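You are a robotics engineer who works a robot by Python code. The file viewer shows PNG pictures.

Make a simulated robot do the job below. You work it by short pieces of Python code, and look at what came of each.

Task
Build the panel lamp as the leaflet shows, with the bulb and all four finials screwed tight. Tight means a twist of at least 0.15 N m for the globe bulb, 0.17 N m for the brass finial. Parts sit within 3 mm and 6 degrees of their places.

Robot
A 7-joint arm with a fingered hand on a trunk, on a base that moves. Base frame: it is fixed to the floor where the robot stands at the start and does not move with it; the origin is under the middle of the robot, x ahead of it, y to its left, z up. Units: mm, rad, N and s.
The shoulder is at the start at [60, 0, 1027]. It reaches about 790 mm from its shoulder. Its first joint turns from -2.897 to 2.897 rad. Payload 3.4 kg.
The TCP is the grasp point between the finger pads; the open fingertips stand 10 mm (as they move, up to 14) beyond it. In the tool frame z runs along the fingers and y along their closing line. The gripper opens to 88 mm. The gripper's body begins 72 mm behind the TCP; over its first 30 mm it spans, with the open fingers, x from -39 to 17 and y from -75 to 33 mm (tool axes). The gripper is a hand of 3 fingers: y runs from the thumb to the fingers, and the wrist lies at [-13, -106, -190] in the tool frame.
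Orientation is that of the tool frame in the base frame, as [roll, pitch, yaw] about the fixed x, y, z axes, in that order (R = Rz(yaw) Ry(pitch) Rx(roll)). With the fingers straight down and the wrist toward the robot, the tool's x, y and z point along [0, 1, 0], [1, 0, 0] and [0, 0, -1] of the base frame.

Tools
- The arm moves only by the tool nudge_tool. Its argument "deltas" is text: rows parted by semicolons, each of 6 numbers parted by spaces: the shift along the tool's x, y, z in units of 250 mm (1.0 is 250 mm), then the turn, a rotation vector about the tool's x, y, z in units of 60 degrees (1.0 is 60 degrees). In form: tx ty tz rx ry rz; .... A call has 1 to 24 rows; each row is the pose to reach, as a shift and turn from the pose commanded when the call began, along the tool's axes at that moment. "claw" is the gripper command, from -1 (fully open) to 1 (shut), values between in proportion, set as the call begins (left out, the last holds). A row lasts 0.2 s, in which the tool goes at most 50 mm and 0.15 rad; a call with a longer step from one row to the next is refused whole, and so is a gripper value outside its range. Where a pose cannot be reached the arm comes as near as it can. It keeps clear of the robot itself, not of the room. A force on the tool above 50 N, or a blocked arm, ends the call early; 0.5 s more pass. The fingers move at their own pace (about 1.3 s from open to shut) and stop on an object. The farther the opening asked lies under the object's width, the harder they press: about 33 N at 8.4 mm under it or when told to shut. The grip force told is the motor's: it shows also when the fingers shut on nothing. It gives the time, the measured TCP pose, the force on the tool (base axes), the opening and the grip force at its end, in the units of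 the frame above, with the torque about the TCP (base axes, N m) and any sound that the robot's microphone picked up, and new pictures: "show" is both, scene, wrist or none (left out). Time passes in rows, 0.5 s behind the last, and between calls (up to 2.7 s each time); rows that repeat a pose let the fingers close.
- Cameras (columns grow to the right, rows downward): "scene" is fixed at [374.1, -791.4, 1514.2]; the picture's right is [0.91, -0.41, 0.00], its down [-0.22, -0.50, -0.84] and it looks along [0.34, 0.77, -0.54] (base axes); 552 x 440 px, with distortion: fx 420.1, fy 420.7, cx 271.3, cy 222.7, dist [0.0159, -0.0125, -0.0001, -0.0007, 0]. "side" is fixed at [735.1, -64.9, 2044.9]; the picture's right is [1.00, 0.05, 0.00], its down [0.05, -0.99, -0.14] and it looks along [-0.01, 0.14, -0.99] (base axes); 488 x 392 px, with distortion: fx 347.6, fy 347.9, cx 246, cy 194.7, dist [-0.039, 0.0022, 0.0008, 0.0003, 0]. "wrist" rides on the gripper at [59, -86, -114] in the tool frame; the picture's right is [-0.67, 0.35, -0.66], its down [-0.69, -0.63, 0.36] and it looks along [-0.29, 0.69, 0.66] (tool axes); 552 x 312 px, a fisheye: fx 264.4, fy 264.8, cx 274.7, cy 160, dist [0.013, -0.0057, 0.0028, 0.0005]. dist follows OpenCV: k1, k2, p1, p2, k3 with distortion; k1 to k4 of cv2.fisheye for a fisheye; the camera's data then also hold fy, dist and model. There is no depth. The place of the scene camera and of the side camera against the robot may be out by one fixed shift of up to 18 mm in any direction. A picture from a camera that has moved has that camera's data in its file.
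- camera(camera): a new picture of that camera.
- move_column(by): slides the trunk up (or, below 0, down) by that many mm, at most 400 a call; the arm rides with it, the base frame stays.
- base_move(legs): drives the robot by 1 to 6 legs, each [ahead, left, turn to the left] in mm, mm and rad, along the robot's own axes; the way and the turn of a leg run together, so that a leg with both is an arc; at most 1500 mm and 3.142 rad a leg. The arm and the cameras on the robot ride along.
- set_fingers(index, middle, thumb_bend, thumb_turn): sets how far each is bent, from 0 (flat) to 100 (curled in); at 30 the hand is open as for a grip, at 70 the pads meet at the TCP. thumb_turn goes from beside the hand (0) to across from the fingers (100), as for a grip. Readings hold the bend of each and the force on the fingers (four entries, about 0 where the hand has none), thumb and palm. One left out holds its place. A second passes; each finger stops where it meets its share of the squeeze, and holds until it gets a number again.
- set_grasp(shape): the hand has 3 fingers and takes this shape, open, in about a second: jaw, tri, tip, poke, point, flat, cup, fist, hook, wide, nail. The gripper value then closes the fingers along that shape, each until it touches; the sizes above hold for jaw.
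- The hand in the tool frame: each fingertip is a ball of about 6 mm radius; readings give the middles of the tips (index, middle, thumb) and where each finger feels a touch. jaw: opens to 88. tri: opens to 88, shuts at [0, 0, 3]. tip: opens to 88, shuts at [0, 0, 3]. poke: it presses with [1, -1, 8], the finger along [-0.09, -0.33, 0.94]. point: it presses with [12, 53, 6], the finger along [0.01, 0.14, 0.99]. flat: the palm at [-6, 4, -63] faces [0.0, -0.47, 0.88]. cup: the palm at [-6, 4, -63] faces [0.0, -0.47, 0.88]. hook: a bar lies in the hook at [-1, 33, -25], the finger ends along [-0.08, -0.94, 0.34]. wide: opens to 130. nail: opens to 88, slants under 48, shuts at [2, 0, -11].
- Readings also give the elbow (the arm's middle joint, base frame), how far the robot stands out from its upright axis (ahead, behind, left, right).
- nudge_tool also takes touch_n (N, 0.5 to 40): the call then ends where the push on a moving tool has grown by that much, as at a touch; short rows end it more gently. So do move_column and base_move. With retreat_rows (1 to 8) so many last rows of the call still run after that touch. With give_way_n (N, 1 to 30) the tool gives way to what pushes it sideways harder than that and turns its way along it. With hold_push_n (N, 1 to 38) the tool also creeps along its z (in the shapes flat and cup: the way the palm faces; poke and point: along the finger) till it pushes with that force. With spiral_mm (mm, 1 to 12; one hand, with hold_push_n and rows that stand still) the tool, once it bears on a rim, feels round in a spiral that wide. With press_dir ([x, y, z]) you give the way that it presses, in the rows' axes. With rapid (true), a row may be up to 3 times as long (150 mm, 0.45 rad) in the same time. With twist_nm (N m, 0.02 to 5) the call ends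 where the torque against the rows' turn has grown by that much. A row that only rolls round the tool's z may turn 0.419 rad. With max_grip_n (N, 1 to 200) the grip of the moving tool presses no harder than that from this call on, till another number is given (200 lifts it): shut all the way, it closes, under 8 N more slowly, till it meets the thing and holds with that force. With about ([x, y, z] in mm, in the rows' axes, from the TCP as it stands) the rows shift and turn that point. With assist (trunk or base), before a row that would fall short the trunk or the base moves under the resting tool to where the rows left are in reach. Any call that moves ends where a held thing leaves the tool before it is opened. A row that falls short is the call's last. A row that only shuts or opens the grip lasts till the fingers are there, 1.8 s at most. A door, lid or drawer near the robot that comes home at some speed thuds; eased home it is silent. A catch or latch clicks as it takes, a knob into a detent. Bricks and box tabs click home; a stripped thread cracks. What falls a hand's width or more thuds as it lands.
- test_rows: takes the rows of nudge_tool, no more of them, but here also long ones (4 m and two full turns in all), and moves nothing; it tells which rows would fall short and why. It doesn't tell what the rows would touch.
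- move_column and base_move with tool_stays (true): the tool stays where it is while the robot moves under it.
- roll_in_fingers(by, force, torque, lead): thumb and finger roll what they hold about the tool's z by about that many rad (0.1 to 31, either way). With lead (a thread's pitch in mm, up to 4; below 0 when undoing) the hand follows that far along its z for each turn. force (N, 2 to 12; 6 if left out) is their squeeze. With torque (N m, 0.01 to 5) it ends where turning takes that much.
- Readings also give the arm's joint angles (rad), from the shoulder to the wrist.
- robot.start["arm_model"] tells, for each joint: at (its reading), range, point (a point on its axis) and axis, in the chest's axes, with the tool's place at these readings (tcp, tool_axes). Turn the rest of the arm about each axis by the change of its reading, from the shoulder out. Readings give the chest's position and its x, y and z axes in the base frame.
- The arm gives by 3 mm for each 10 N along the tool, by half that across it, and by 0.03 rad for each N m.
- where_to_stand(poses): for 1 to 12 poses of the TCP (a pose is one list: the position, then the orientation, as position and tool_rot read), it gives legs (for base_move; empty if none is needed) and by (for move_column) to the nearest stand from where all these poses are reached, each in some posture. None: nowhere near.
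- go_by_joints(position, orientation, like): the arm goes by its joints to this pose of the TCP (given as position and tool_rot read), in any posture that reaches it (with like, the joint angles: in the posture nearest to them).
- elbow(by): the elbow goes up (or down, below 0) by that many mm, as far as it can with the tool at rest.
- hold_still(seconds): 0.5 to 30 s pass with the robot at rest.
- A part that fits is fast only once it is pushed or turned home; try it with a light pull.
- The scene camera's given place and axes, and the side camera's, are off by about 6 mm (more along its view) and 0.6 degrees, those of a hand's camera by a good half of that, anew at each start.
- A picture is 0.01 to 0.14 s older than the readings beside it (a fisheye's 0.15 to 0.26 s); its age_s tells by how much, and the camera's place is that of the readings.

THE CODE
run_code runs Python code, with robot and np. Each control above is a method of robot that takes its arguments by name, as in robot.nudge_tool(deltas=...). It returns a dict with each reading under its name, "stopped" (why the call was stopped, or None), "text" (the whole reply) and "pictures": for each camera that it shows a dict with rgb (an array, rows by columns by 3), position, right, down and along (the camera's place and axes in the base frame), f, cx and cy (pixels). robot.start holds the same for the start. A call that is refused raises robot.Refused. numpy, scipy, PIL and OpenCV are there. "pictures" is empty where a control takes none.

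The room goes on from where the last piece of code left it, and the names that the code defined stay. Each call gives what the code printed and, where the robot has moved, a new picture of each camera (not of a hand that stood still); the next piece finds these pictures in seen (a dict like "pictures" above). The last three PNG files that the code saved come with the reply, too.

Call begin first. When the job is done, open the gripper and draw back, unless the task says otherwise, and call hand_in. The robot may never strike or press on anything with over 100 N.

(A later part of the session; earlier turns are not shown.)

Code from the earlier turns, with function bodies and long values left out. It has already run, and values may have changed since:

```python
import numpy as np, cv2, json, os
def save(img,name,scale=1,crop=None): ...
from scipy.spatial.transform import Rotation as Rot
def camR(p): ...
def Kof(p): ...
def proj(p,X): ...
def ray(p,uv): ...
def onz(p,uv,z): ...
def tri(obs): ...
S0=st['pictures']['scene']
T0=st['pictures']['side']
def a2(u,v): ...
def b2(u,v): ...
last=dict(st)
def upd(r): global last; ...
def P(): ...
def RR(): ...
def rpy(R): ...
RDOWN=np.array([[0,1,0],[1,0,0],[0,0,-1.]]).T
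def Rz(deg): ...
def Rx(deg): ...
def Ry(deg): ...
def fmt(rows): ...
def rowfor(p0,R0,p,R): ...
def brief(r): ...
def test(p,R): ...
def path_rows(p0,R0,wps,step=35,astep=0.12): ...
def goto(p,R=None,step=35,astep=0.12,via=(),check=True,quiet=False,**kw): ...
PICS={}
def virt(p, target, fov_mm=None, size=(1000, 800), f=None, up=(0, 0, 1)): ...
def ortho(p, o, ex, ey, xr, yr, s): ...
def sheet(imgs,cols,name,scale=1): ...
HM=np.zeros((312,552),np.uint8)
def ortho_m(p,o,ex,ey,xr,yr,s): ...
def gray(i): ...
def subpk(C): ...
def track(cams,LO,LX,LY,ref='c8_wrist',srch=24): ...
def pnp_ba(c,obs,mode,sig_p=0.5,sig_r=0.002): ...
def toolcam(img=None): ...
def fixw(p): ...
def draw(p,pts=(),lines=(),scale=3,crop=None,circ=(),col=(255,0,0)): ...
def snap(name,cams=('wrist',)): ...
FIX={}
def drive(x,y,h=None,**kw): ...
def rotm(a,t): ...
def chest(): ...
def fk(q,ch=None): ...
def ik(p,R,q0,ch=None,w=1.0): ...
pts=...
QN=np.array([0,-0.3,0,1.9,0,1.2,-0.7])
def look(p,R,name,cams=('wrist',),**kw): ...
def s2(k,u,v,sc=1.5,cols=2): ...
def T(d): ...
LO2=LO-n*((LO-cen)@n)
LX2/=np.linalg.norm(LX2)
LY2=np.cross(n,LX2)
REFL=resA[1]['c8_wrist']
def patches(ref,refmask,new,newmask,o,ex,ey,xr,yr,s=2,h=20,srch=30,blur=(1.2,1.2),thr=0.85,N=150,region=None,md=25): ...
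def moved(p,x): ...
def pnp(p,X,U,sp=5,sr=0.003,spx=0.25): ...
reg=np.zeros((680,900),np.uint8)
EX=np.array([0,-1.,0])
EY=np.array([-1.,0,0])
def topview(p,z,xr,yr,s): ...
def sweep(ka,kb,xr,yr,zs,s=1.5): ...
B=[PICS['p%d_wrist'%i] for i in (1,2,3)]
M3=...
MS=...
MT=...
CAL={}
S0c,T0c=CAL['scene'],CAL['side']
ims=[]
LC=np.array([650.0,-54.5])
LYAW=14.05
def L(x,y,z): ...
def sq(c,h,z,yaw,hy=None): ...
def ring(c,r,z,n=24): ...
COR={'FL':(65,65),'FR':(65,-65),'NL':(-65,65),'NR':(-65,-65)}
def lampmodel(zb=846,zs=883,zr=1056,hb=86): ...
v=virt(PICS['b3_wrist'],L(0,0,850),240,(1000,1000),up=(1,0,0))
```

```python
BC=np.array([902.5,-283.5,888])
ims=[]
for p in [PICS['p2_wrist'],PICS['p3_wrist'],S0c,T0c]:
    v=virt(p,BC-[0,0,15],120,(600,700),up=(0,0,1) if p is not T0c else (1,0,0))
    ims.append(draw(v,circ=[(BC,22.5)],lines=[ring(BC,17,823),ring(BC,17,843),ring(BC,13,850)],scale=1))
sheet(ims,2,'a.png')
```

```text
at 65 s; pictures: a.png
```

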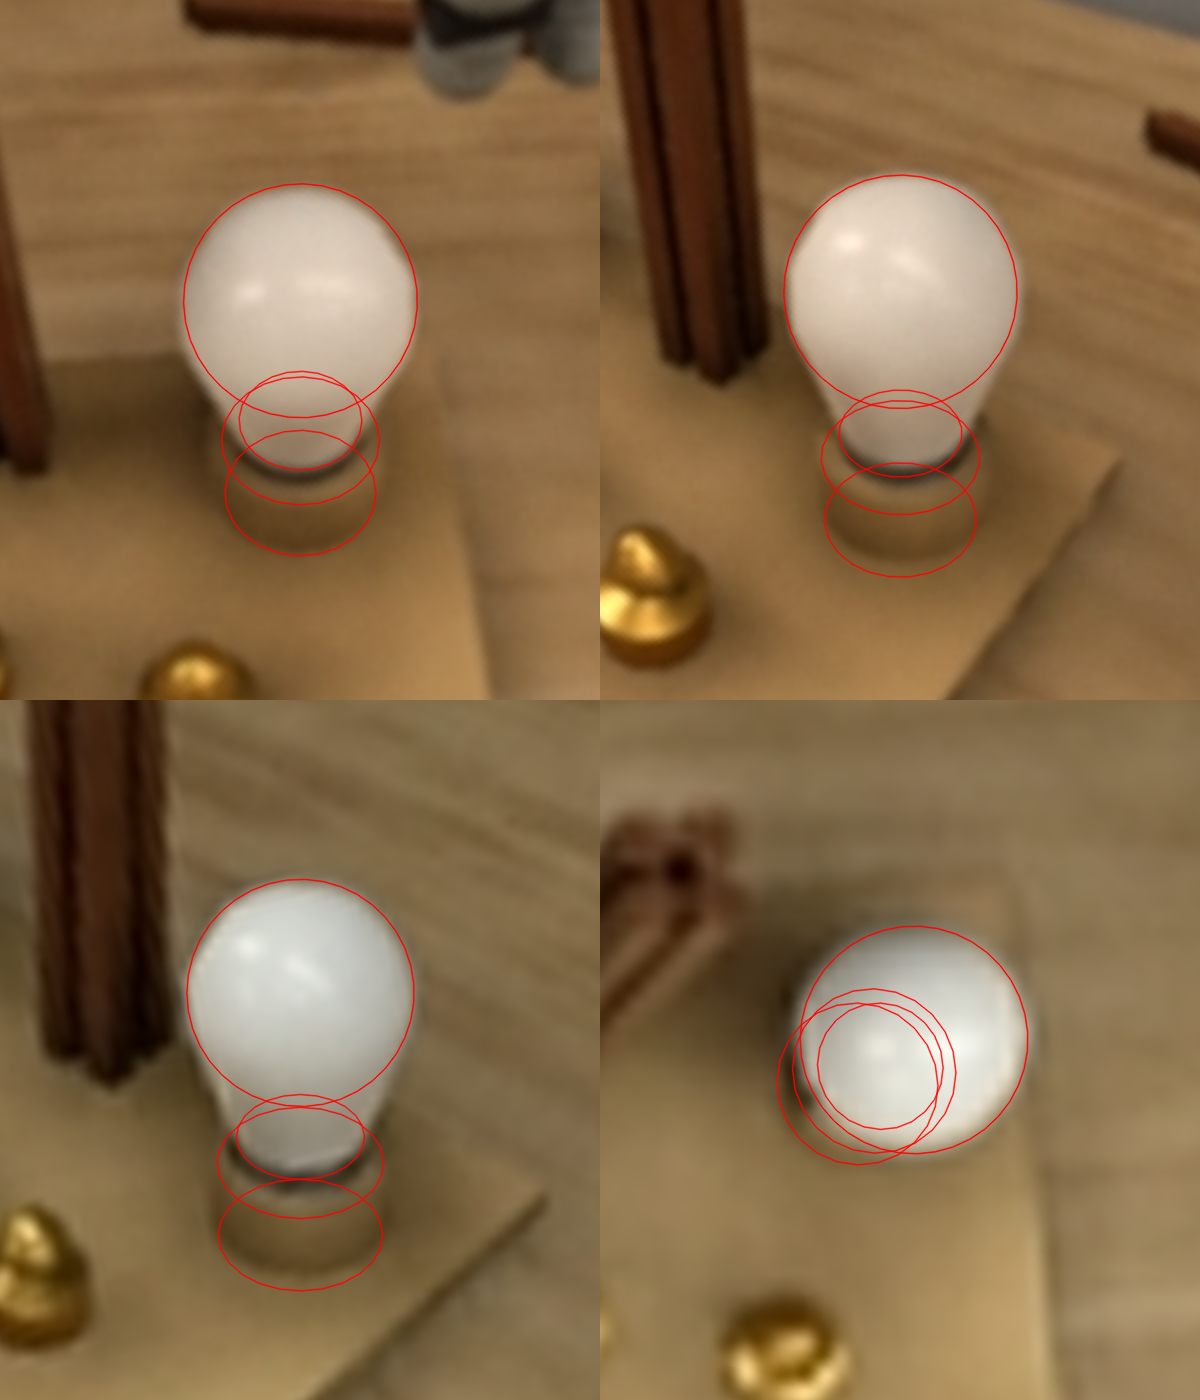

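```python
TC=onz(T0c,[[173,34],[180,365],[364,355],[334,27]],820); print(TC)
print('FL leg foot',onz(S0c,[[160.5,335],[169,333]],0))
print('base corners',onz(T0c,[[157,190],[154,262],[150,266],[150,185]],120))
save(S0c['rgb'],'a.png',4,(100,150,330,440))
p=PICS['b4_wrist']
print(last['stands out'],last['robot x, y, heading'])
save(seen['side']['rgb'],'b.png',5,(100,200,380,392))
```

```text
[[ 421.76  700.78  820.  ]
 [ 544.96 -484.88  820.  ]
 [1158.6  -422.17  820.  ]
 [1035.94  766.97  820.  ]]
FL leg foot [[453.1  652.82   0.  ]
 [491.92 648.45  -0.  ]]
base corners [[ 235.69  196.2   120.  ]
 [ 254.33 -198.33  120.  ]
 [ 234.46 -220.86  120.  ]
 [ 193.88  222.23  120.  ]]
[590.0, 278.0, 269.0, 362.0] [299.1, -218.4, 0.101]
at 65 s; pictures: a.png, b.png
```

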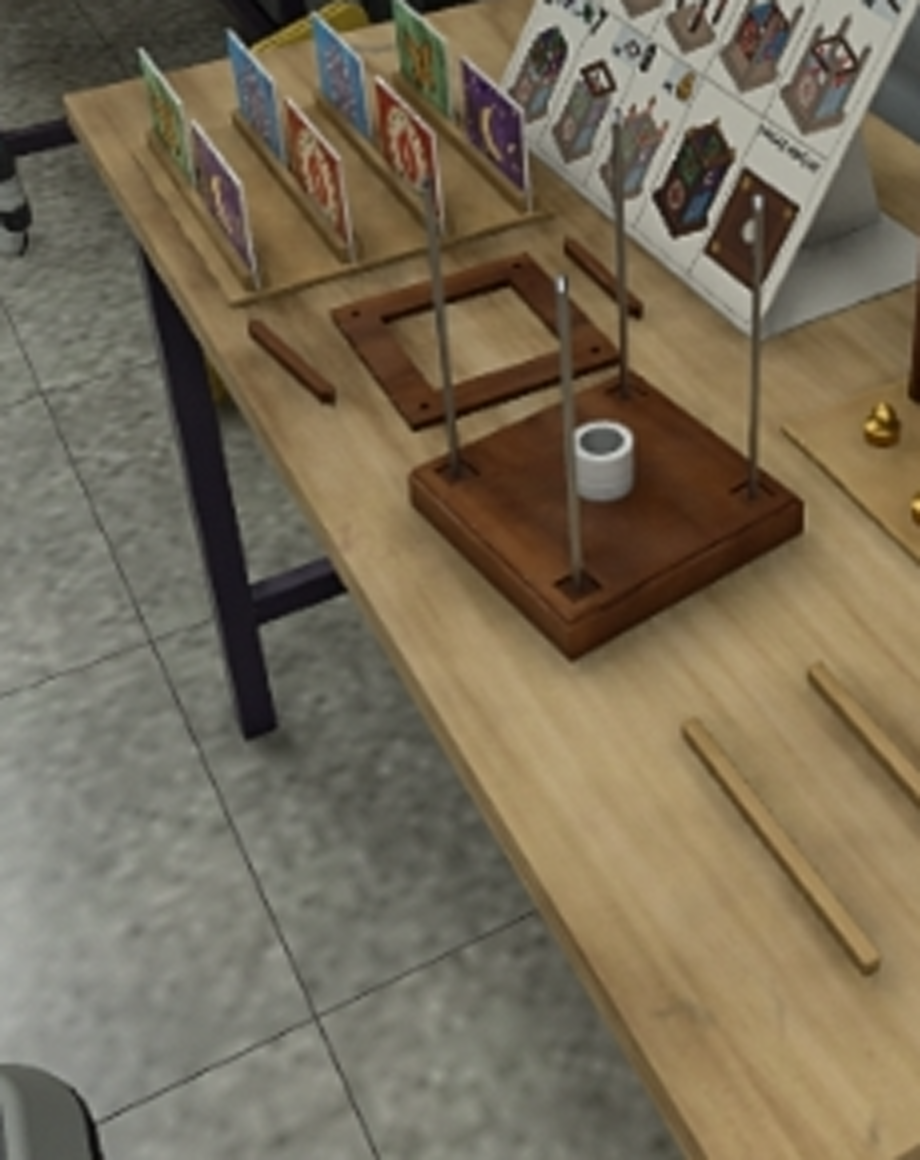

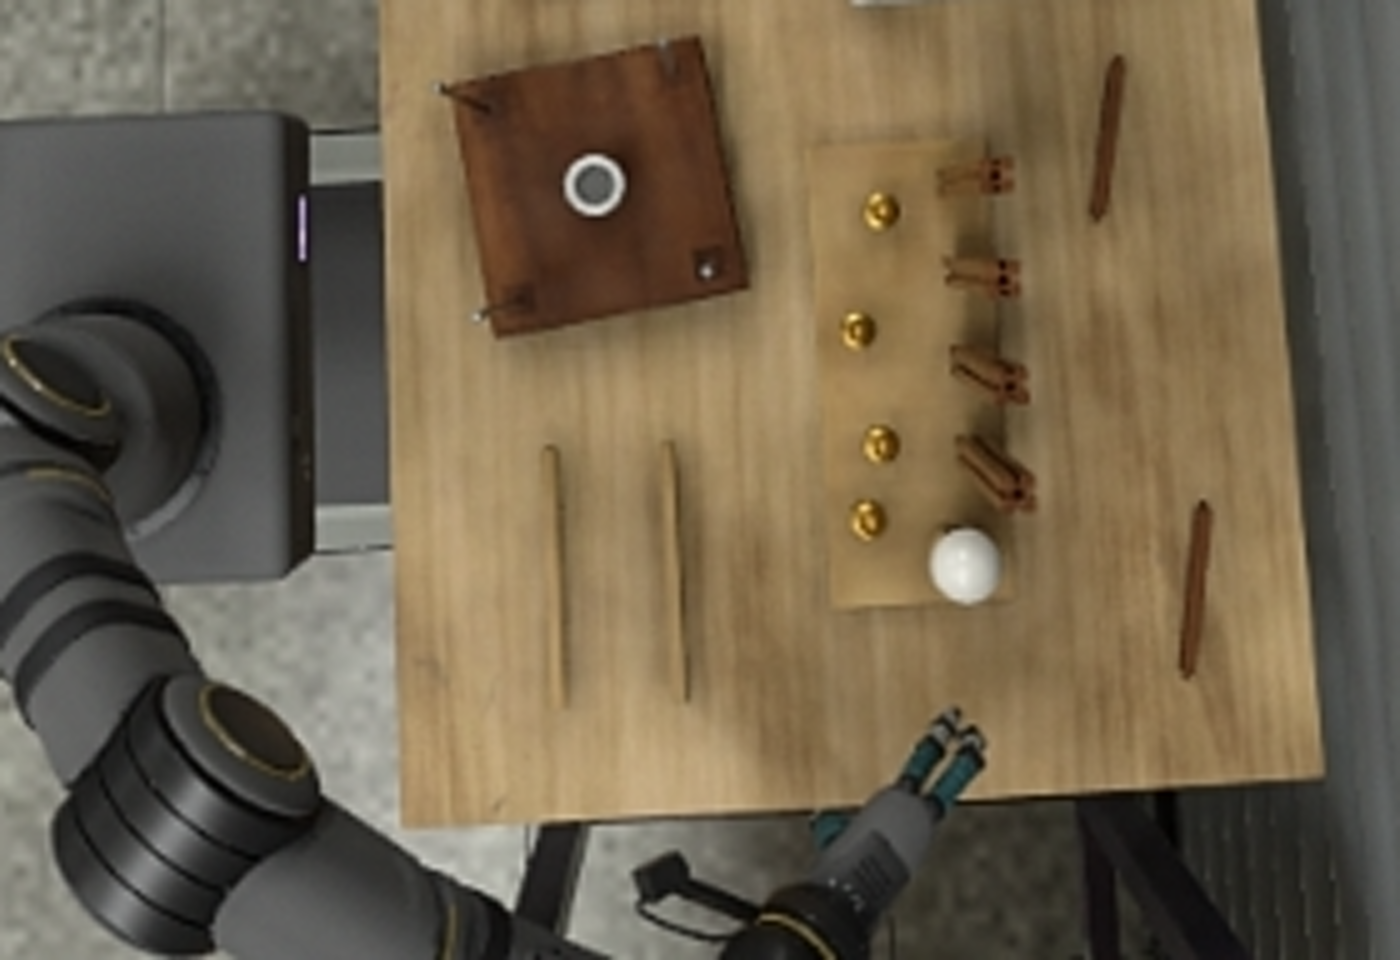

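```python
goto([830,-390,1100],Rz(25)@RDOWN)
drive(290,-150); drive(335,-145)
upd(robot.hold_still(seconds=0.5))
def RT(yaw,tilt=0): return Rz(yaw)@Ry(tilt)@RDOWN
for p in ([902,-283,1000],[902,-283,886]):
    q,e=ik(np.array(p),RT(25,27),QN); print(q,e,test(p,RT(25,27)).split('\n')[0])
for yaw in range(-180,181,45):
    q,e=ik(L(0,0,925),RT(yaw,27),np.r_[QN[:6],-np.radians(yaw)],w=.1); print(yaw,q,round(e,1))
```

```text
t=66 pos [829.5, -389.1, 1098.5] F [0.0, 0.4, 0.7] M [-0.01, -0.04, 0.0] w 87.8 gf 0.1 stop=None err [-0.5  0.9 -1.5] 0.003
base [290.4, -150.0, 0.101] t=67 pos [819.9, -321.4, 1099.8] F [-0.2, -0.3, 0.0] M [0.01, -0.04, 0.0] w 87.8 gf 0.0 stop=None
base [337.9, -149.7, 0.102] t=68 pos [861.1, -316.6, 1099.1] F [-0.3, 0.1, 0.3] M [0.02, 0.01, 0.03] w 87.8 gf 0.0 stop=None
[ 0.39  0.85 -0.03  0.95  0.15  1.22 -0.78] 0.024187299028425792 every row is in reach
[ 0.4   1.   -0.01  1.05  0.15  0.96 -0.82] 0.018465556667885668 every row is in reach
-180 [-1.59  0.49 -1.42  2.37  0.64  0.99  2.95] 0.0
-135 [-0.16  0.07  0.12  2.41 -0.1   0.83  2.81] 0.0
-90 [-0.15  0.03  0.12  2.45 -0.25  0.74  2.13] 0.0
-45 [-0.12  0.01  0.11  2.47 -0.28  0.6   1.35] 0.0
0 [-0.1   0.02  0.08  2.46 -0.11  0.49  0.38] 0.0
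45 [-0.09  0.06  0.08  2.42  0.16  0.52 -0.65] 0.0
90 [-0.08  0.09  0.1   2.38  0.27  0.64 -1.5 ] 0.0
135 [-0.11  0.11  0.11  2.35  0.21  0.77 -2.19] 0.0
180 [-0.15  0.1   0.11  2.37  0.07  0.84 -2.83] 0.0
at 68 s; pictures: scene, wrist, side
```

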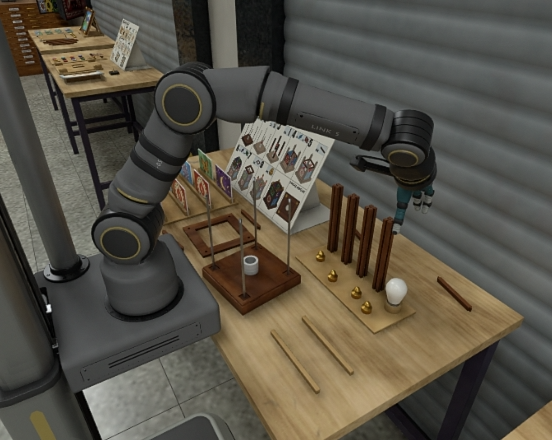

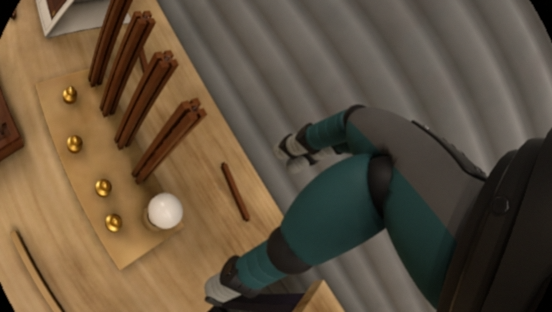

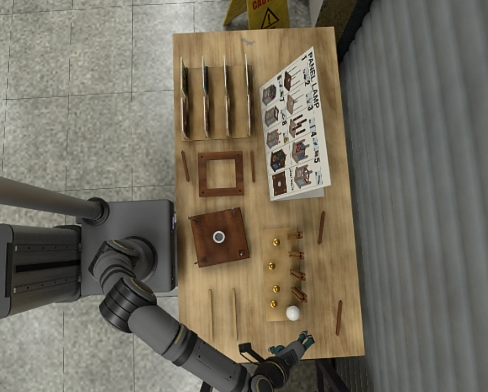

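```python
Z='0 0 0 0 0 0'
def still(n=3,**kw): return upd(robot.nudge_tool(deltas=';'.join([Z]*n),**kw))
def cl(wd): return float(np.clip(1-2*wd/88,-1,1))
for wd in (66,46,24,10,0,66):
    r=still(4,claw=cl(wd)); print(wd,r['grip_width'],r['fingertips'],r['bend'],r['gripper_force'])
    if wd in(24,0): snap('fing%d'%wd)
w=look([902.5,-283.5,1060],RT(25,27),'bulb0')
w=look([902.5,-283.5,950],RT(25,27),'bulb1',step=15,touch_n=4)
BC=np.array([902.5,-283.5,887])
sheet([draw(PICS['bulb1_wrist'],circ=[(BC,23)],scale=2),cv2.resize(PICS['fing24_wrist']['rgb'],None,fx=2,fy=2)],1,'a.png')
```

```text
66 65.1 [[4.9, 38.3, 3.8], [-9.1, 38.4, 2.6], [-0.1, -37.9, 3.2]] [40.0, 40.0, 41.0, 99.0] 0.0
46 45.8 [[4.9, 28.6, 3.5], [-8.7, 29.4, 3.3], [-0.7, -28.4, 3.3]] [49.0, 49.0, 49.0, 100.0] 0.1
24 25.2 [[5.3, 17.9, 3.0], [-9.4, 17.9, 3.4], [-0.3, -18.0, 2.2]] [59.0, 60.0, 59.0, 100.0] 0.1
10 9.1 [[5.8, 11.2, 2.9], [-9.0, 11.3, 2.9], [-0.1, -12.0, 3.0]] [66.0, 66.0, 66.0, 100.0] 0.0
0 0.0 [[5.0, -2.4, 1.2], [-9.0, 1.5, 2.3], [-1.8, 2.0, -0.1]] [72.0, 72.0, 72.0, 100.0] 32.9
66 67.4 [[6.4, 38.5, 3.2], [-8.6, 39.4, 3.6], [0.3, -39.4, 2.6]] [40.0, 40.0, 39.0, 99.0] 0.0
t=80 pos [900.2, -283.5, 1061.7] F [0.2, 0.4, -0.5] M [0.02, -0.01, -0.01] w 67.5 gf 0.2 stop=None err [-2.3  0.   1.7] 0.007
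bulb0 [0.295, 0.852, -0.257, 0.763, 0.316, 1.424, -0.815]
t=86 pos [903.7, -284.0, 948.1] F [0.3, 0.0, 0.0] M [-0.06, 0.0, 0.01] w 67.5 gf 0.0 stop=None err [ 1.2 -0.5 -1.9] 0.006
bulb1 [0.291, 0.92, -0.22, 1.005, 0.333, 1.119, -0.878]
at 86 s; pictures: scene, wrist, side, a.png
```

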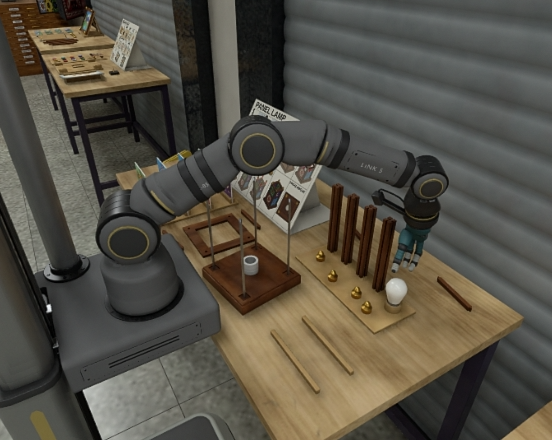

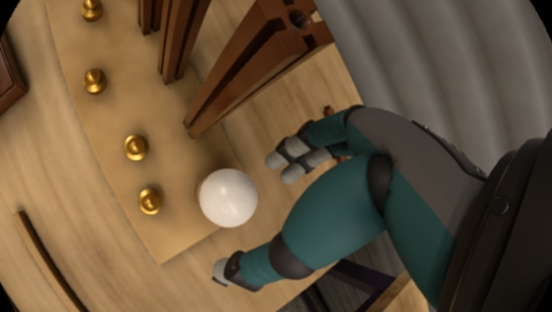

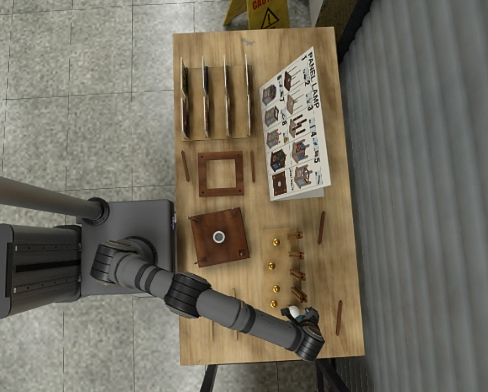

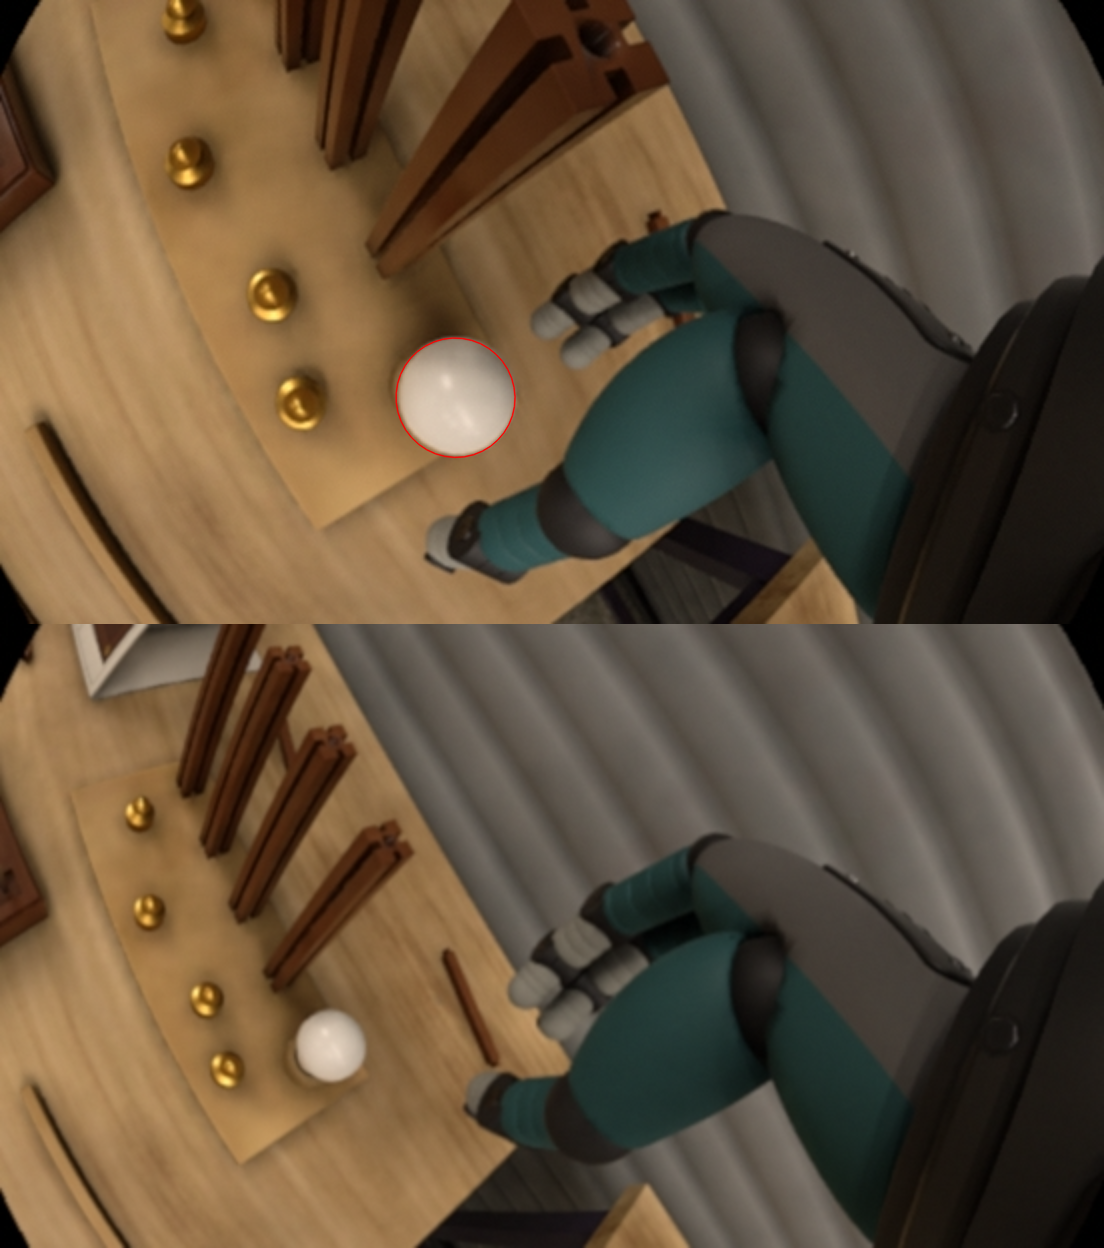

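```python
Rg=RT(25,27); BC=np.array([902.5,-283.3,887])
pg=BC-Rg@np.array([-1.3,0,1.5])
goto(pg+[0,0,25],Rg,step=15,touch_n=3)
goto(pg,Rg,step=10,touch_n=3)
if np.linalg.norm(P()-pg)>1: goto(pg,Rg,step=10,touch_n=3)
r=still(6,claw=1,max_grip_n=14); print(r['text'])
w=snap('bulb2'); save(draw(w,circ=[(BC,23)],scale=2),'a.png')
```

```text
t=88 pos [901.1, -281.1, 915.0] F [-0.2, 0.9, -0.1] M [0.0, -0.01, 0.01] w 67.5 gf 0.0 stop=None err [-1.5  0.7  1.7] 0.006
t=90 pos [904.4, -281.9, 888.3] F [-0.2, -0.1, 0.2] M [-0.03, 0.01, 0.0] w 67.5 gf 0.1 stop=None err [ 1.8 -0.1 -0. ] 0.009
t=91 pos [902.8, -282.3, 887.6] F [-0.5, 0.3, -1.0] M [0.01, 0.02, -0.03] w 67.5 gf 0.1 stop=None err [ 0.2 -0.5 -0.7] 0.003
clock: 93.8
position: [902.1, -281.4, 887.1]
tool_rot: [-2.673, -0.003, 2.006]
force: [0.5, -0.1, 0.2]
mean force: [0.11, 0.19, 0.17]
moment: [-0.01, -0.06, 0.01]
grip_width: 38.5
gripper_force: 10.1
shape: jaw
bend: [54.0, 54.0, 52.0, 100.0]
finger forces: [7.0, 4.2, 0.0, 0.0, 10.4, 0.0]
fingertips: [[5.7, 24.7, 2.9], [-10.0, 23.6, 2.5], [0.2, -28.3, 3.2]]
touch: [[3.7, 21.4, 4.9], [-7.5, 19.8, 3.7], [-0.5, -24.8, 2.7]]
joint angles: [0.297, 1.007, -0.195, 1.054, 0.344, 0.983, -0.901]
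elbow: [625.7, -193.9, 1218.4]
joints allow a turn about the tool's z of: [1.92, -0.349]
trunk travel left (down, up): [-579.0, 11.0]
robot x, y, heading: [337.9, -149.7, 0.102]
stands out: [618.0, 266.0, 279.0, 280.0]
chest position: [334.9, -145.9, 1106.8]
chest axes: [[0.9949, 0.1011, -0.0002], [-0.1011, 0.9949, -0.0002], [0.0001, 0.0003, 1.0]]
at 94 s; pictures: scene, wrist, side, a.png
```

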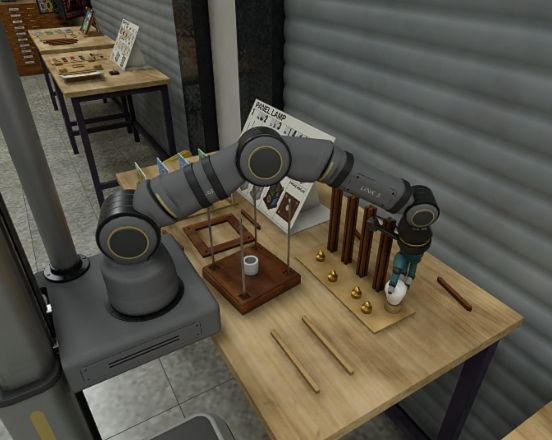

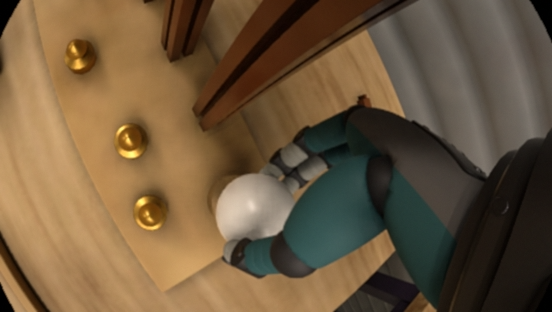

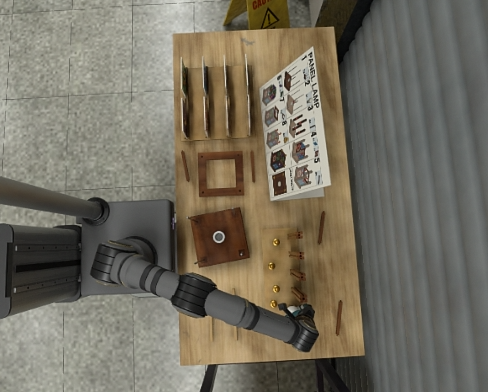

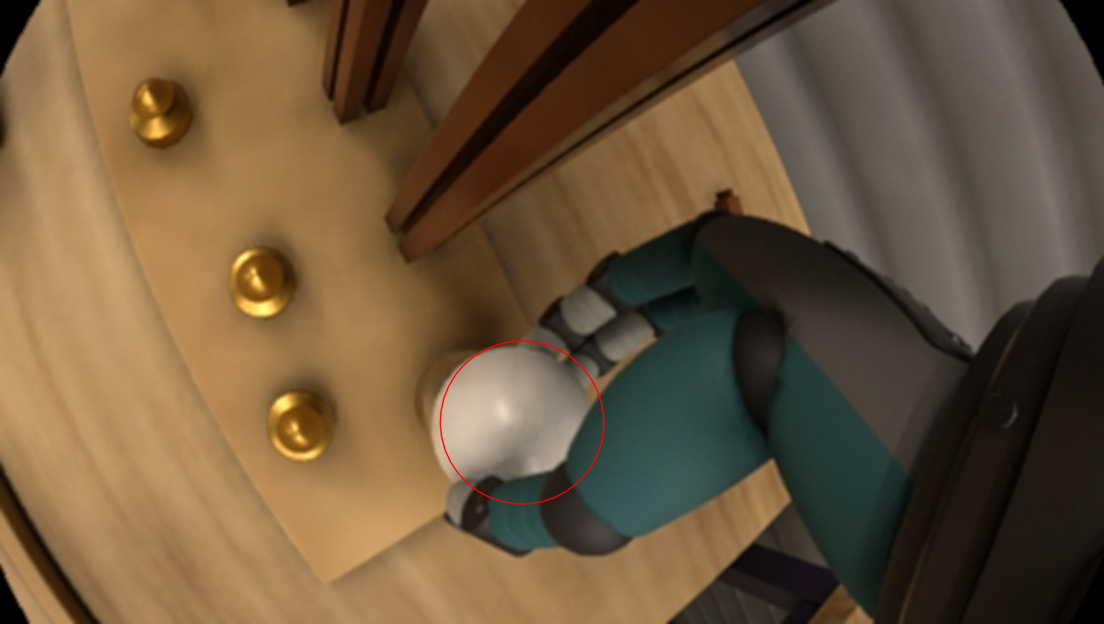

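```python
goto(P()+[0,0,40],Rg,step=8)
print(last['finger forces'],last['fingertips'])
goto([880,-320,960],Rg,step=20)
goto([760,-330,960],RT(0,27),step=25)
upd(robot.hold_still(seconds=1)); print(last['text'])
o=snap('bulb3',('wrist','scene','side'))
c_=P()+RR()@[-1.3,-3,1.5]
sheet([draw(virt(o[k],c_-[0,0,20],130,(600,700),up=(0,0,1) if k!='side' else (1,0,0)),circ=[(c_,23)],lines=[[c_,c_-[0,0,60]],ring(c_,13,c_[2]-55)],scale=1) for k in ('scene','wrist')],2,'a.png')
```

```text
t=95 pos [899.7, -282.3, 927.2] F [-0.3, 0.3, 0.5] M [0.02, 0.01, -0.01] w 38.2 gf 9.7 stop=None err [-2.4 -0.9  0.1] 0.006
[6.1, 4.2, 0.0, 0.0, 9.9, 0.0] [[5.7, 24.7, 2.9], [-8.5, 24.3, 4.3], [0.2, -28.3, 3.2]]
t=96 pos [882.4, -319.3, 960.7] F [-0.1, 0.2, -0.2] M [-0.02, -0.01, 0.0] w 38.1 gf 10.1 stop=None err [2.4 0.7 0.7] 0.007
t=98 pos [758.0, -329.4, 959.9] F [0.3, 0.0, -0.3] M [-0.01, 0.0, 0.01] w 37.8 gf 9.9 stop=None err [-2.   0.6 -0.1] 0.006
clock: 98.7
position: [758.3, -329.4, 960.0]
tool_rot: [-2.671, 0.002, 1.569]
force: [0.8, -0.5, -0.6]
mean force: [0.02, -0.2, 0.03]
moment: [0.04, -0.01, 0.01]
grip_width: 37.8
gripper_force: 9.5
shape: jaw
bend: [54.0, 54.0, 52.0, 100.0]
finger forces: [6.5, 3.8, 0.0, 0.0, 10.1, 0.1]
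fingertips: [[4.7, 24.1, 3.5], [-8.5, 23.5, 4.1], [0.5, -28.9, 2.5]]
touch: [[3.9, 20.3, 3.7], [-8.9, 20.2, 4.4], [-0.9, -24.8, 1.6]]
joint angles: [0.291, 0.442, -0.386, 1.78, 0.342, 0.822, -0.745]
elbow: [528.3, -179.3, 1325.9]
trunk travel left (down, up): [-579.0, 11.0]
robot x, y, heading: [337.9, -149.7, 0.102]
stands out: [467.0, 267.0, 279.0, 289.0]
chest position: [334.5, -146.0, 1106.8]
chest axes: [[0.9949, 0.101, 0.0002], [-0.101, 0.9949, -0.0002], [-0.0003, 0.0001, 1.0]]
at 99 s; pictures: scene, wrist, side, a.png
```

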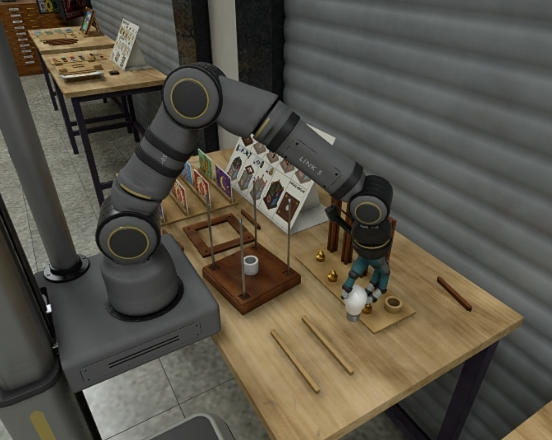

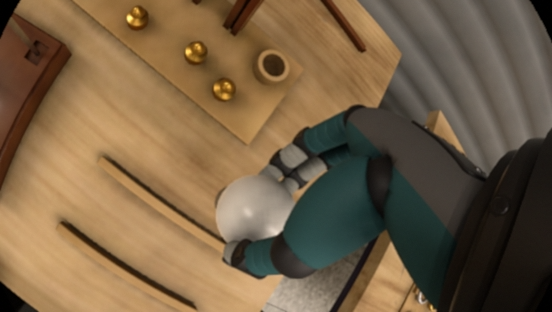

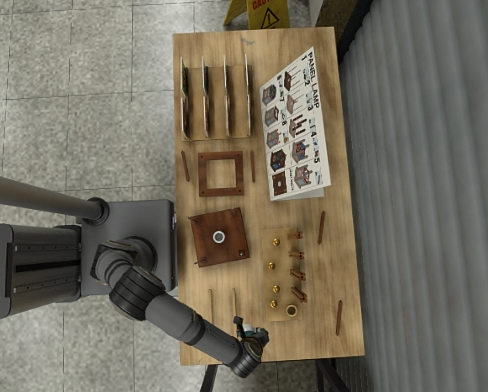

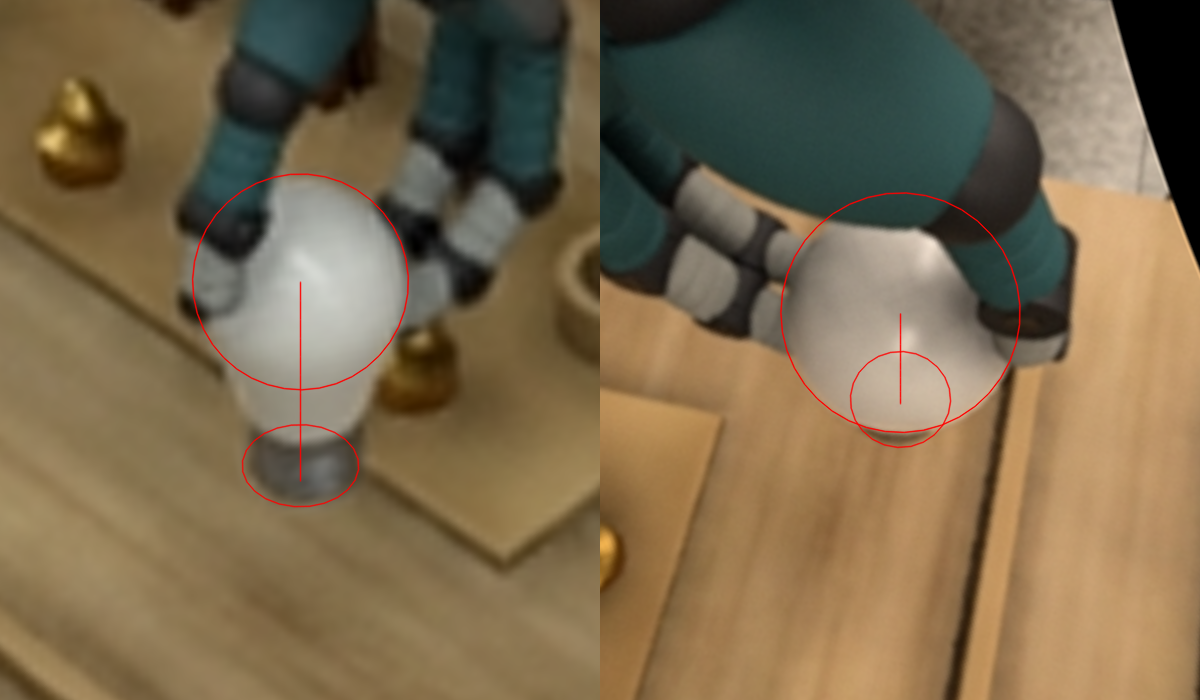

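```python
goto([700,-380,1080],RT(0,27))
for i,yaw in enumerate([-30,60,150,-120]):
    if yaw==-120:
        goto([650,-400,1130],RT(40,27),quiet=True); goto([650,-400,1130],RT(-40,27),quiet=True)
    goto([650,-400,1130],RT(yaw,27)); upd(robot.hold_still(seconds=0.5)); print(last['joint angles'])
    snap('bulbv%d'%i,('scene','wrist'))
def bulbshow(ct,ax,ks):
    ims=[]
    for k in ks:
        p=PICS[k]; c_=p['tcp']+p['R']@ct; a=p['R']@ax
        e1=np.cross(a,[1,0,0]); e1/=np.linalg.norm(e1); e2=np.cross(a,e1)
        rg=lambda r,d:[c_+a*d+r*(np.cos(t)*e1+np.sin(t)*e2) for t in np.linspace(0,2*np.pi,25)]
        ims.append(draw(virt(p,c_+a*20,100,(600,700)),circ=[(c_,23)],lines=[[c_,c_+a*60],rg(13,38),rg(13,53)],scale=1))
    sheet(ims,2,'a.png')
bulbshow(np.array([-1.3,-3,1.5]),RT(0,27).T@[0,0,-1],['bulbv%d_scene'%i for i in range(4)])
```

```text
t=100 pos [700.0, -381.0, 1081.0] F [0.2, -0.8, -0.7] M [-0.05, 0.0, 0.01] w 37.0 gf 10.0 stop=None err [ 0. -1.  1.] 0.003
t=102 pos [650.3, -400.1, 1129.5] F [0.5, 0.2, -0.6] M [0.01, -0.02, 0.0] w 37.0 gf 10.0 stop=None err [ 0.3 -0.1 -0.5] 0.011
[0.384, 0.066, -0.567, 1.679, 0.091, 1.246, -0.353]
t=106 pos [650.6, -401.2, 1129.0] F [0.1, 0.1, -1.0] M [0.02, -0.01, 0.0] w 37.8 gf 9.5 stop=None err [ 0.6 -1.2 -1. ] 0.009
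[0.482, 0.134, -0.466, 1.606, 0.229, 1.468, -1.916]
t=112 pos [649.6, -400.7, 1129.2] F [-0.5, -0.9, 0.0] M [0.0, -0.03, -0.01] w 37.7 gf 9.8 stop=None err [-0.4 -0.7 -0.8] 0.004
[2.059, 0.644, 1.682, 1.642, -0.59, 1.749, -2.866]
t=122 pos [650.4, -401.7, 1130.1] F [-0.6, -0.1, 0.4] M [-0.01, 0.01, 0.0] w 37.7 gf 9.9 stop=None err [ 0.4 -1.7  0.1] 0.005
[1.775, 0.019, 0.902, 1.731, -0.19, 1.353, 1.356]
at 122 s; pictures: scene, wrist, side, a.png
```

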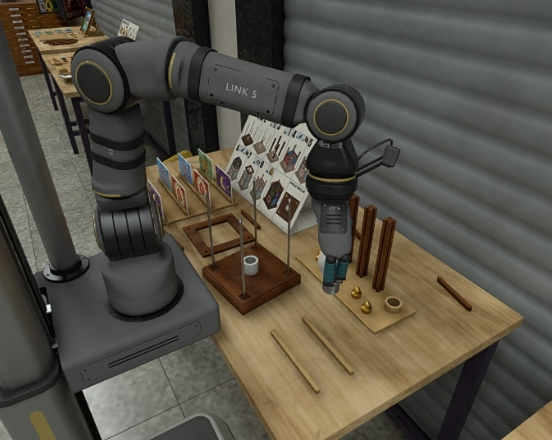

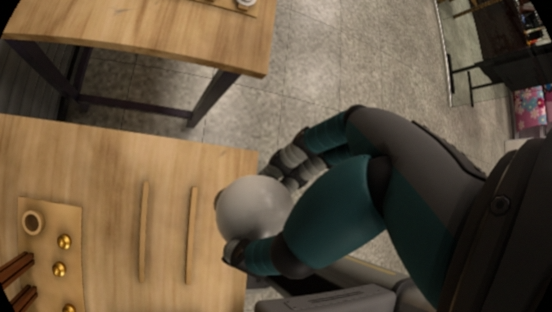

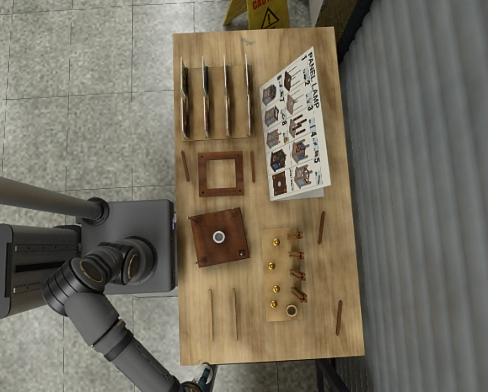

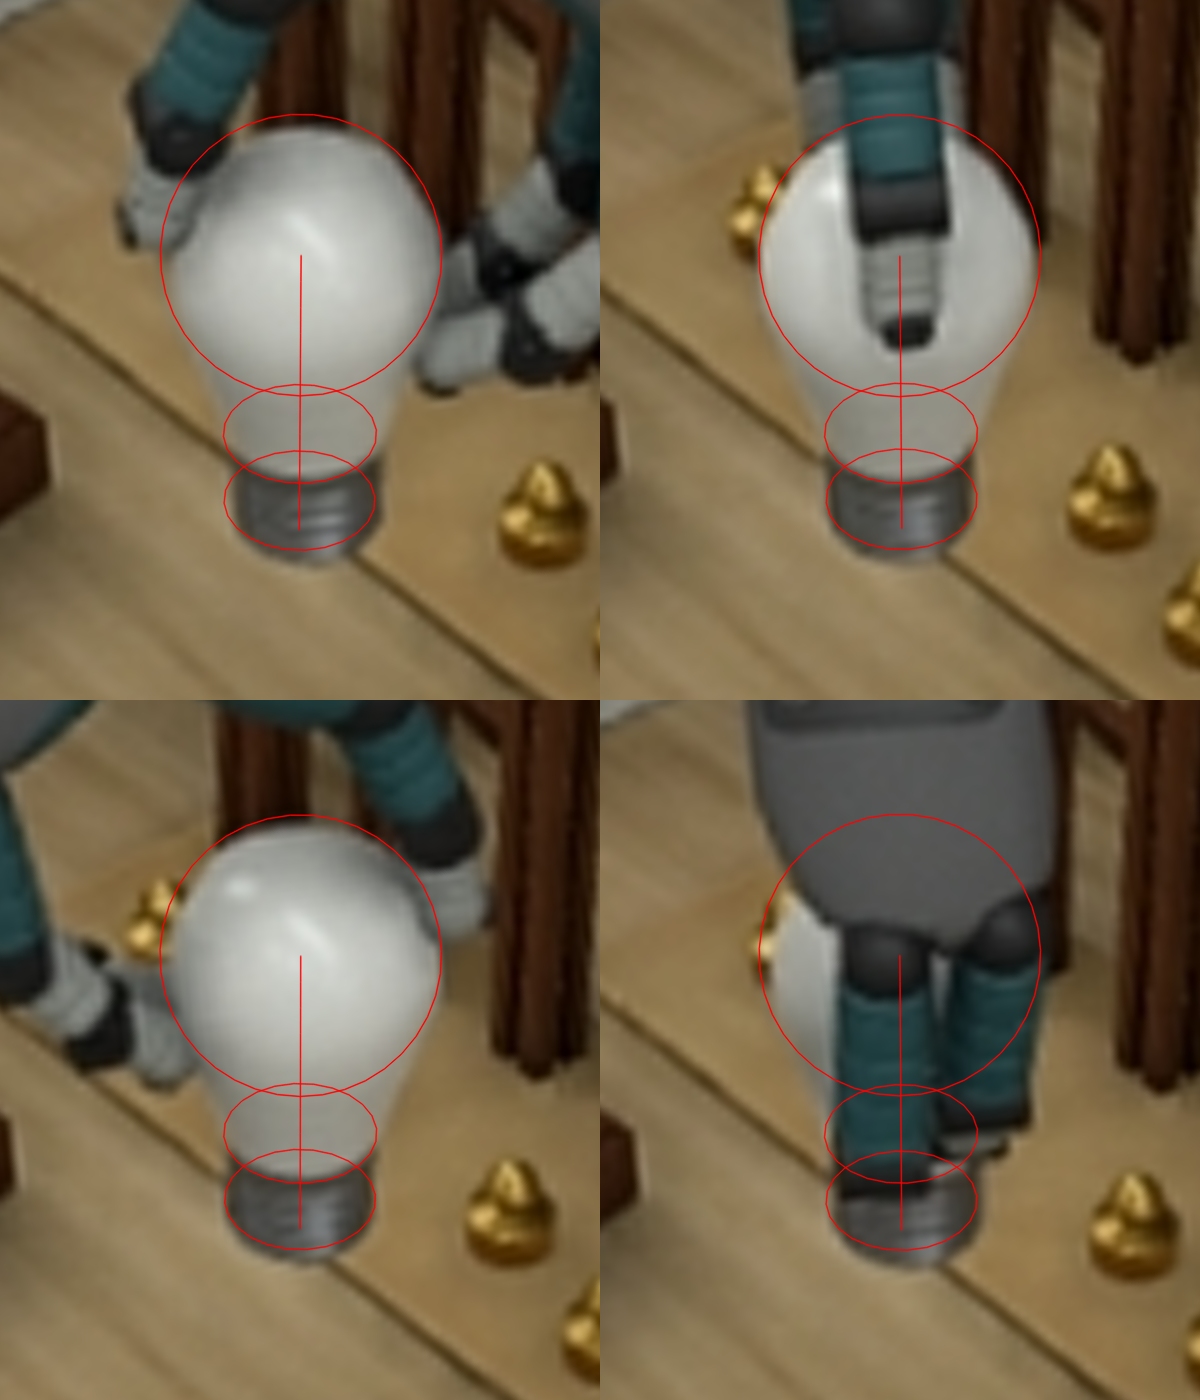

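```python
def reposture(q0=None,p=None,R=None):
    p=P() if p is None else np.array(p,float); R=RR() if R is None else R
    qc=np.array(last['joint angles'])
    if q0 is None: q0=qc.copy(); q0[0]=qc[0]-qc[2]; q0[2]=0
    q,e=ik(p,R,q0)
    tr=np.array([fk(qc+(q-qc)*s)[0] for s in np.linspace(0,1,11)])
    print('q',q,'e %.2f'%e,'path min',tr.min(0),'max',tr.max(0))
    r=upd(robot.go_by_joints(position=p.tolist(),orientation=rpy(R),like=q.tolist())); print(brief(r),r['joint angles'])
goto([650,-400,1150],RT(-20,27))
reposture()
drive(245,-90)
CT=np.array([-0.4,-2.6,1.5])
SOCK=np.array([650.3,-54.4])
def bpose(yaw,z,xy=None):
    R=RT(yaw,27); xy=SOCK if xy is None else xy
    return np.r_[xy,z]-R@CT,R
goto(*bpose(14,1160))
upd(robot.hold_still(seconds=0.5)); o=snap('bulb4',('wrist','scene'))
print(last['joint angles'],last['finger forces'])
save(draw(o['wrist'],lines=lampmodel(852,884,1058),scale=2.5),'a.png')
```

```text
t=126 pos [650.5, -399.7, 1149.8] F [-0.4, 0.6, -0.5] M [-0.03, -0.01, -0.02] w 37.7 gf 9.9 stop=None err [ 0.5  0.3 -0.2] 0.005
q [ 0.91  0.06 -0.02  1.61  0.08  1.32 -0.5 ] e 0.00 path min [ 650.5  -399.7  1146.32] max [ 652.17 -399.02 1149.8 ]
t=127 pos [650.6, -399.4, 1149.4] F [-1.0, 0.3, -0.2] M [0.0, 0.0, 0.0] w 37.7 gf 9.7 stop=None [0.916, 0.063, -0.017, 1.611, 0.084, 1.318, -0.494]
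base [243.9, -87.8, 0.098] t=129 pos [556.3, -340.1, 1149.7] F [0.4, 0.0, -0.8] M [-0.01, 0.01, 0.05] w 37.4 gf 9.8 stop=None
t=131 pos [654.2, -54.9, 1160.1] F [-0.7, 0.1, -0.2] M [0.04, -0.01, 0.01] w 36.7 gf 10.3 stop=None err [ 1.1 -1.6 -0.1] 0.006
[0.461, 0.007, 0.401, 1.639, 0.031, 1.328, -0.209] [6.0, 3.8, 0.0, 0.0, 9.5, 0.1]
at 132 s; pictures: scene, wrist, side, a.png
```

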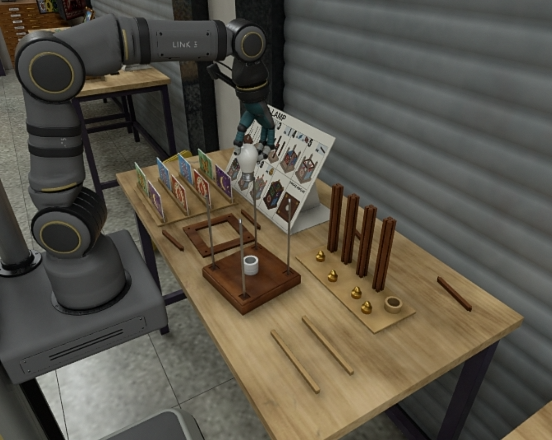

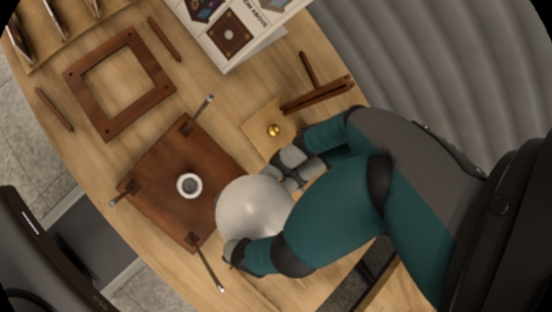

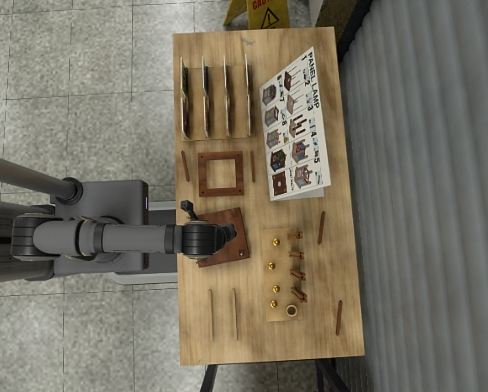

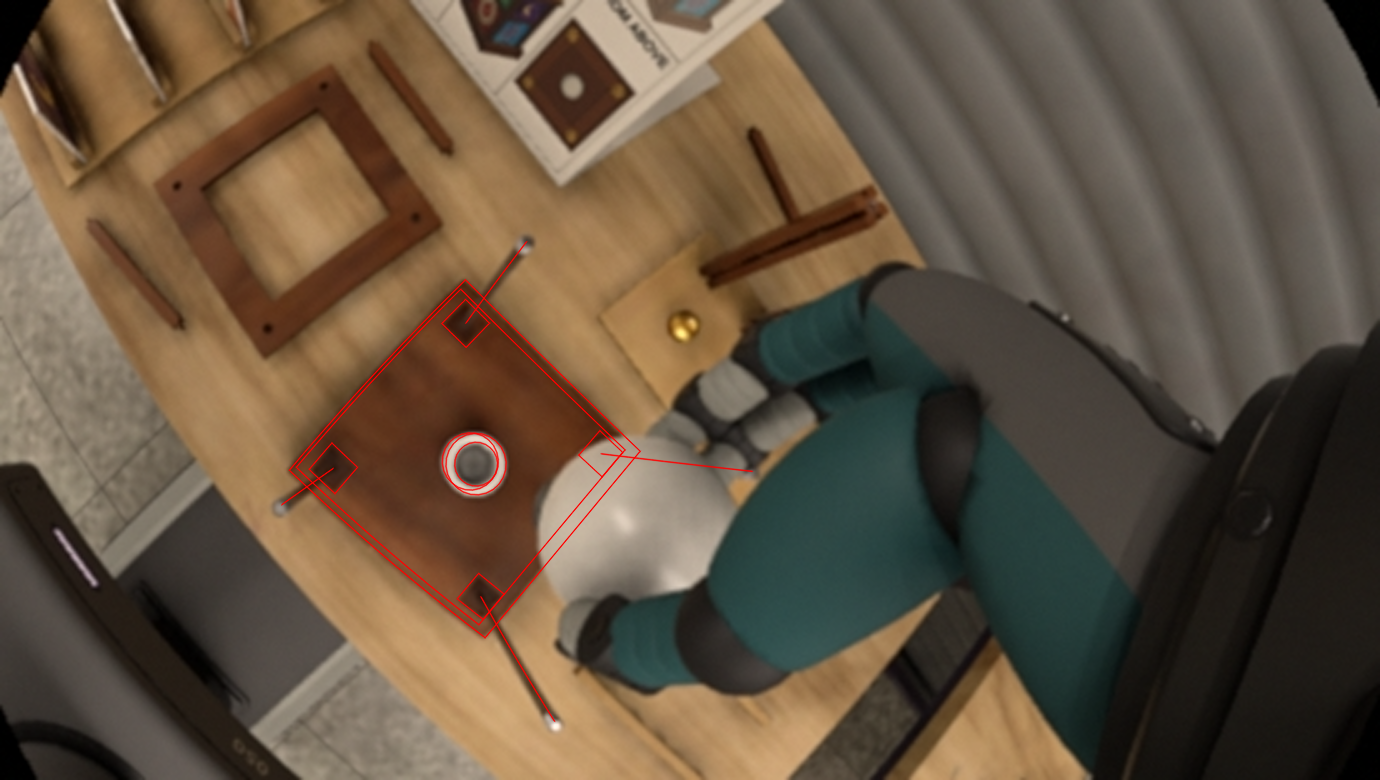

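```python
def fine(p,R,tol=0.6,n=3,**kw):
    for i in range(n):
        if np.linalg.norm(P()-p)<tol and np.linalg.norm(Rot.from_matrix(RR().T@R).as_rotvec())<0.006: break
        r=goto(p,R,check=False,quiet=True,**kw)
        if r['stopped']: break
    print('fine',brief(last),'err',(P()-p).round(1),'%.3f'%np.linalg.norm(Rot.from_matrix(RR().T@R).as_rotvec()))
goto(*bpose(120,1150))
goto(*bpose(120,1060),step=20,touch_n=4)
r=goto(*bpose(120,955),step=15,touch_n=4)
fine(*bpose(120,950),touch_n=3)
upd(robot.hold_still(seconds=0.5)); o=snap('bulb5',('wrist','scene'))
print(last['joint angles'],last['finger forces'])
c_=P()+RR()@CT
save(draw(virt(o['scene'],np.r_[SOCK,910],130,(900,1000)),lines=[ring(SOCK,13.5,884),ring(c_,13,c_[2]-55),[np.r_[SOCK,884],np.r_[SOCK,980]]],scale=1),'a.png')
```

```text
t=135 pos [648.7, -50.7, 1149.9] F [-0.7, 0.9, -1.0] M [0.0, 0.01, -0.02] w 36.7 gf 9.8 stop=None err [ 0.2  1.3 -0.3] 0.004
t=140 pos [648.7, -52.3, 1058.9] F [0.3, 0.6, -0.5] M [0.01, -0.02, 0.02] w 36.7 gf 10.2 stop=None err [ 0.2 -0.3 -1.3] 0.005
t=144 pos [648.6, -51.0, 956.0] F [0.4, 0.8, -0.5] M [0.03, 0.01, 0.0] w 36.7 gf 10.2 stop=None err [0.1 1.  0.8] 0.007
fine t=146 pos [648.0, -51.9, 950.9] F [0.8, -0.6, -0.6] M [-0.01, 0.02, 0.0] w 37.3 gf 9.7 stop=None err [-0.5  0.1  0.7] 0.002
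[0.456, 0.323, 0.478, 2.002, 0.017, 0.92, -2.004] [5.9, 4.0, 0.1, 0.0, 9.8, 0.0]
at 147 s; pictures: scene, wrist, side, a.png
```

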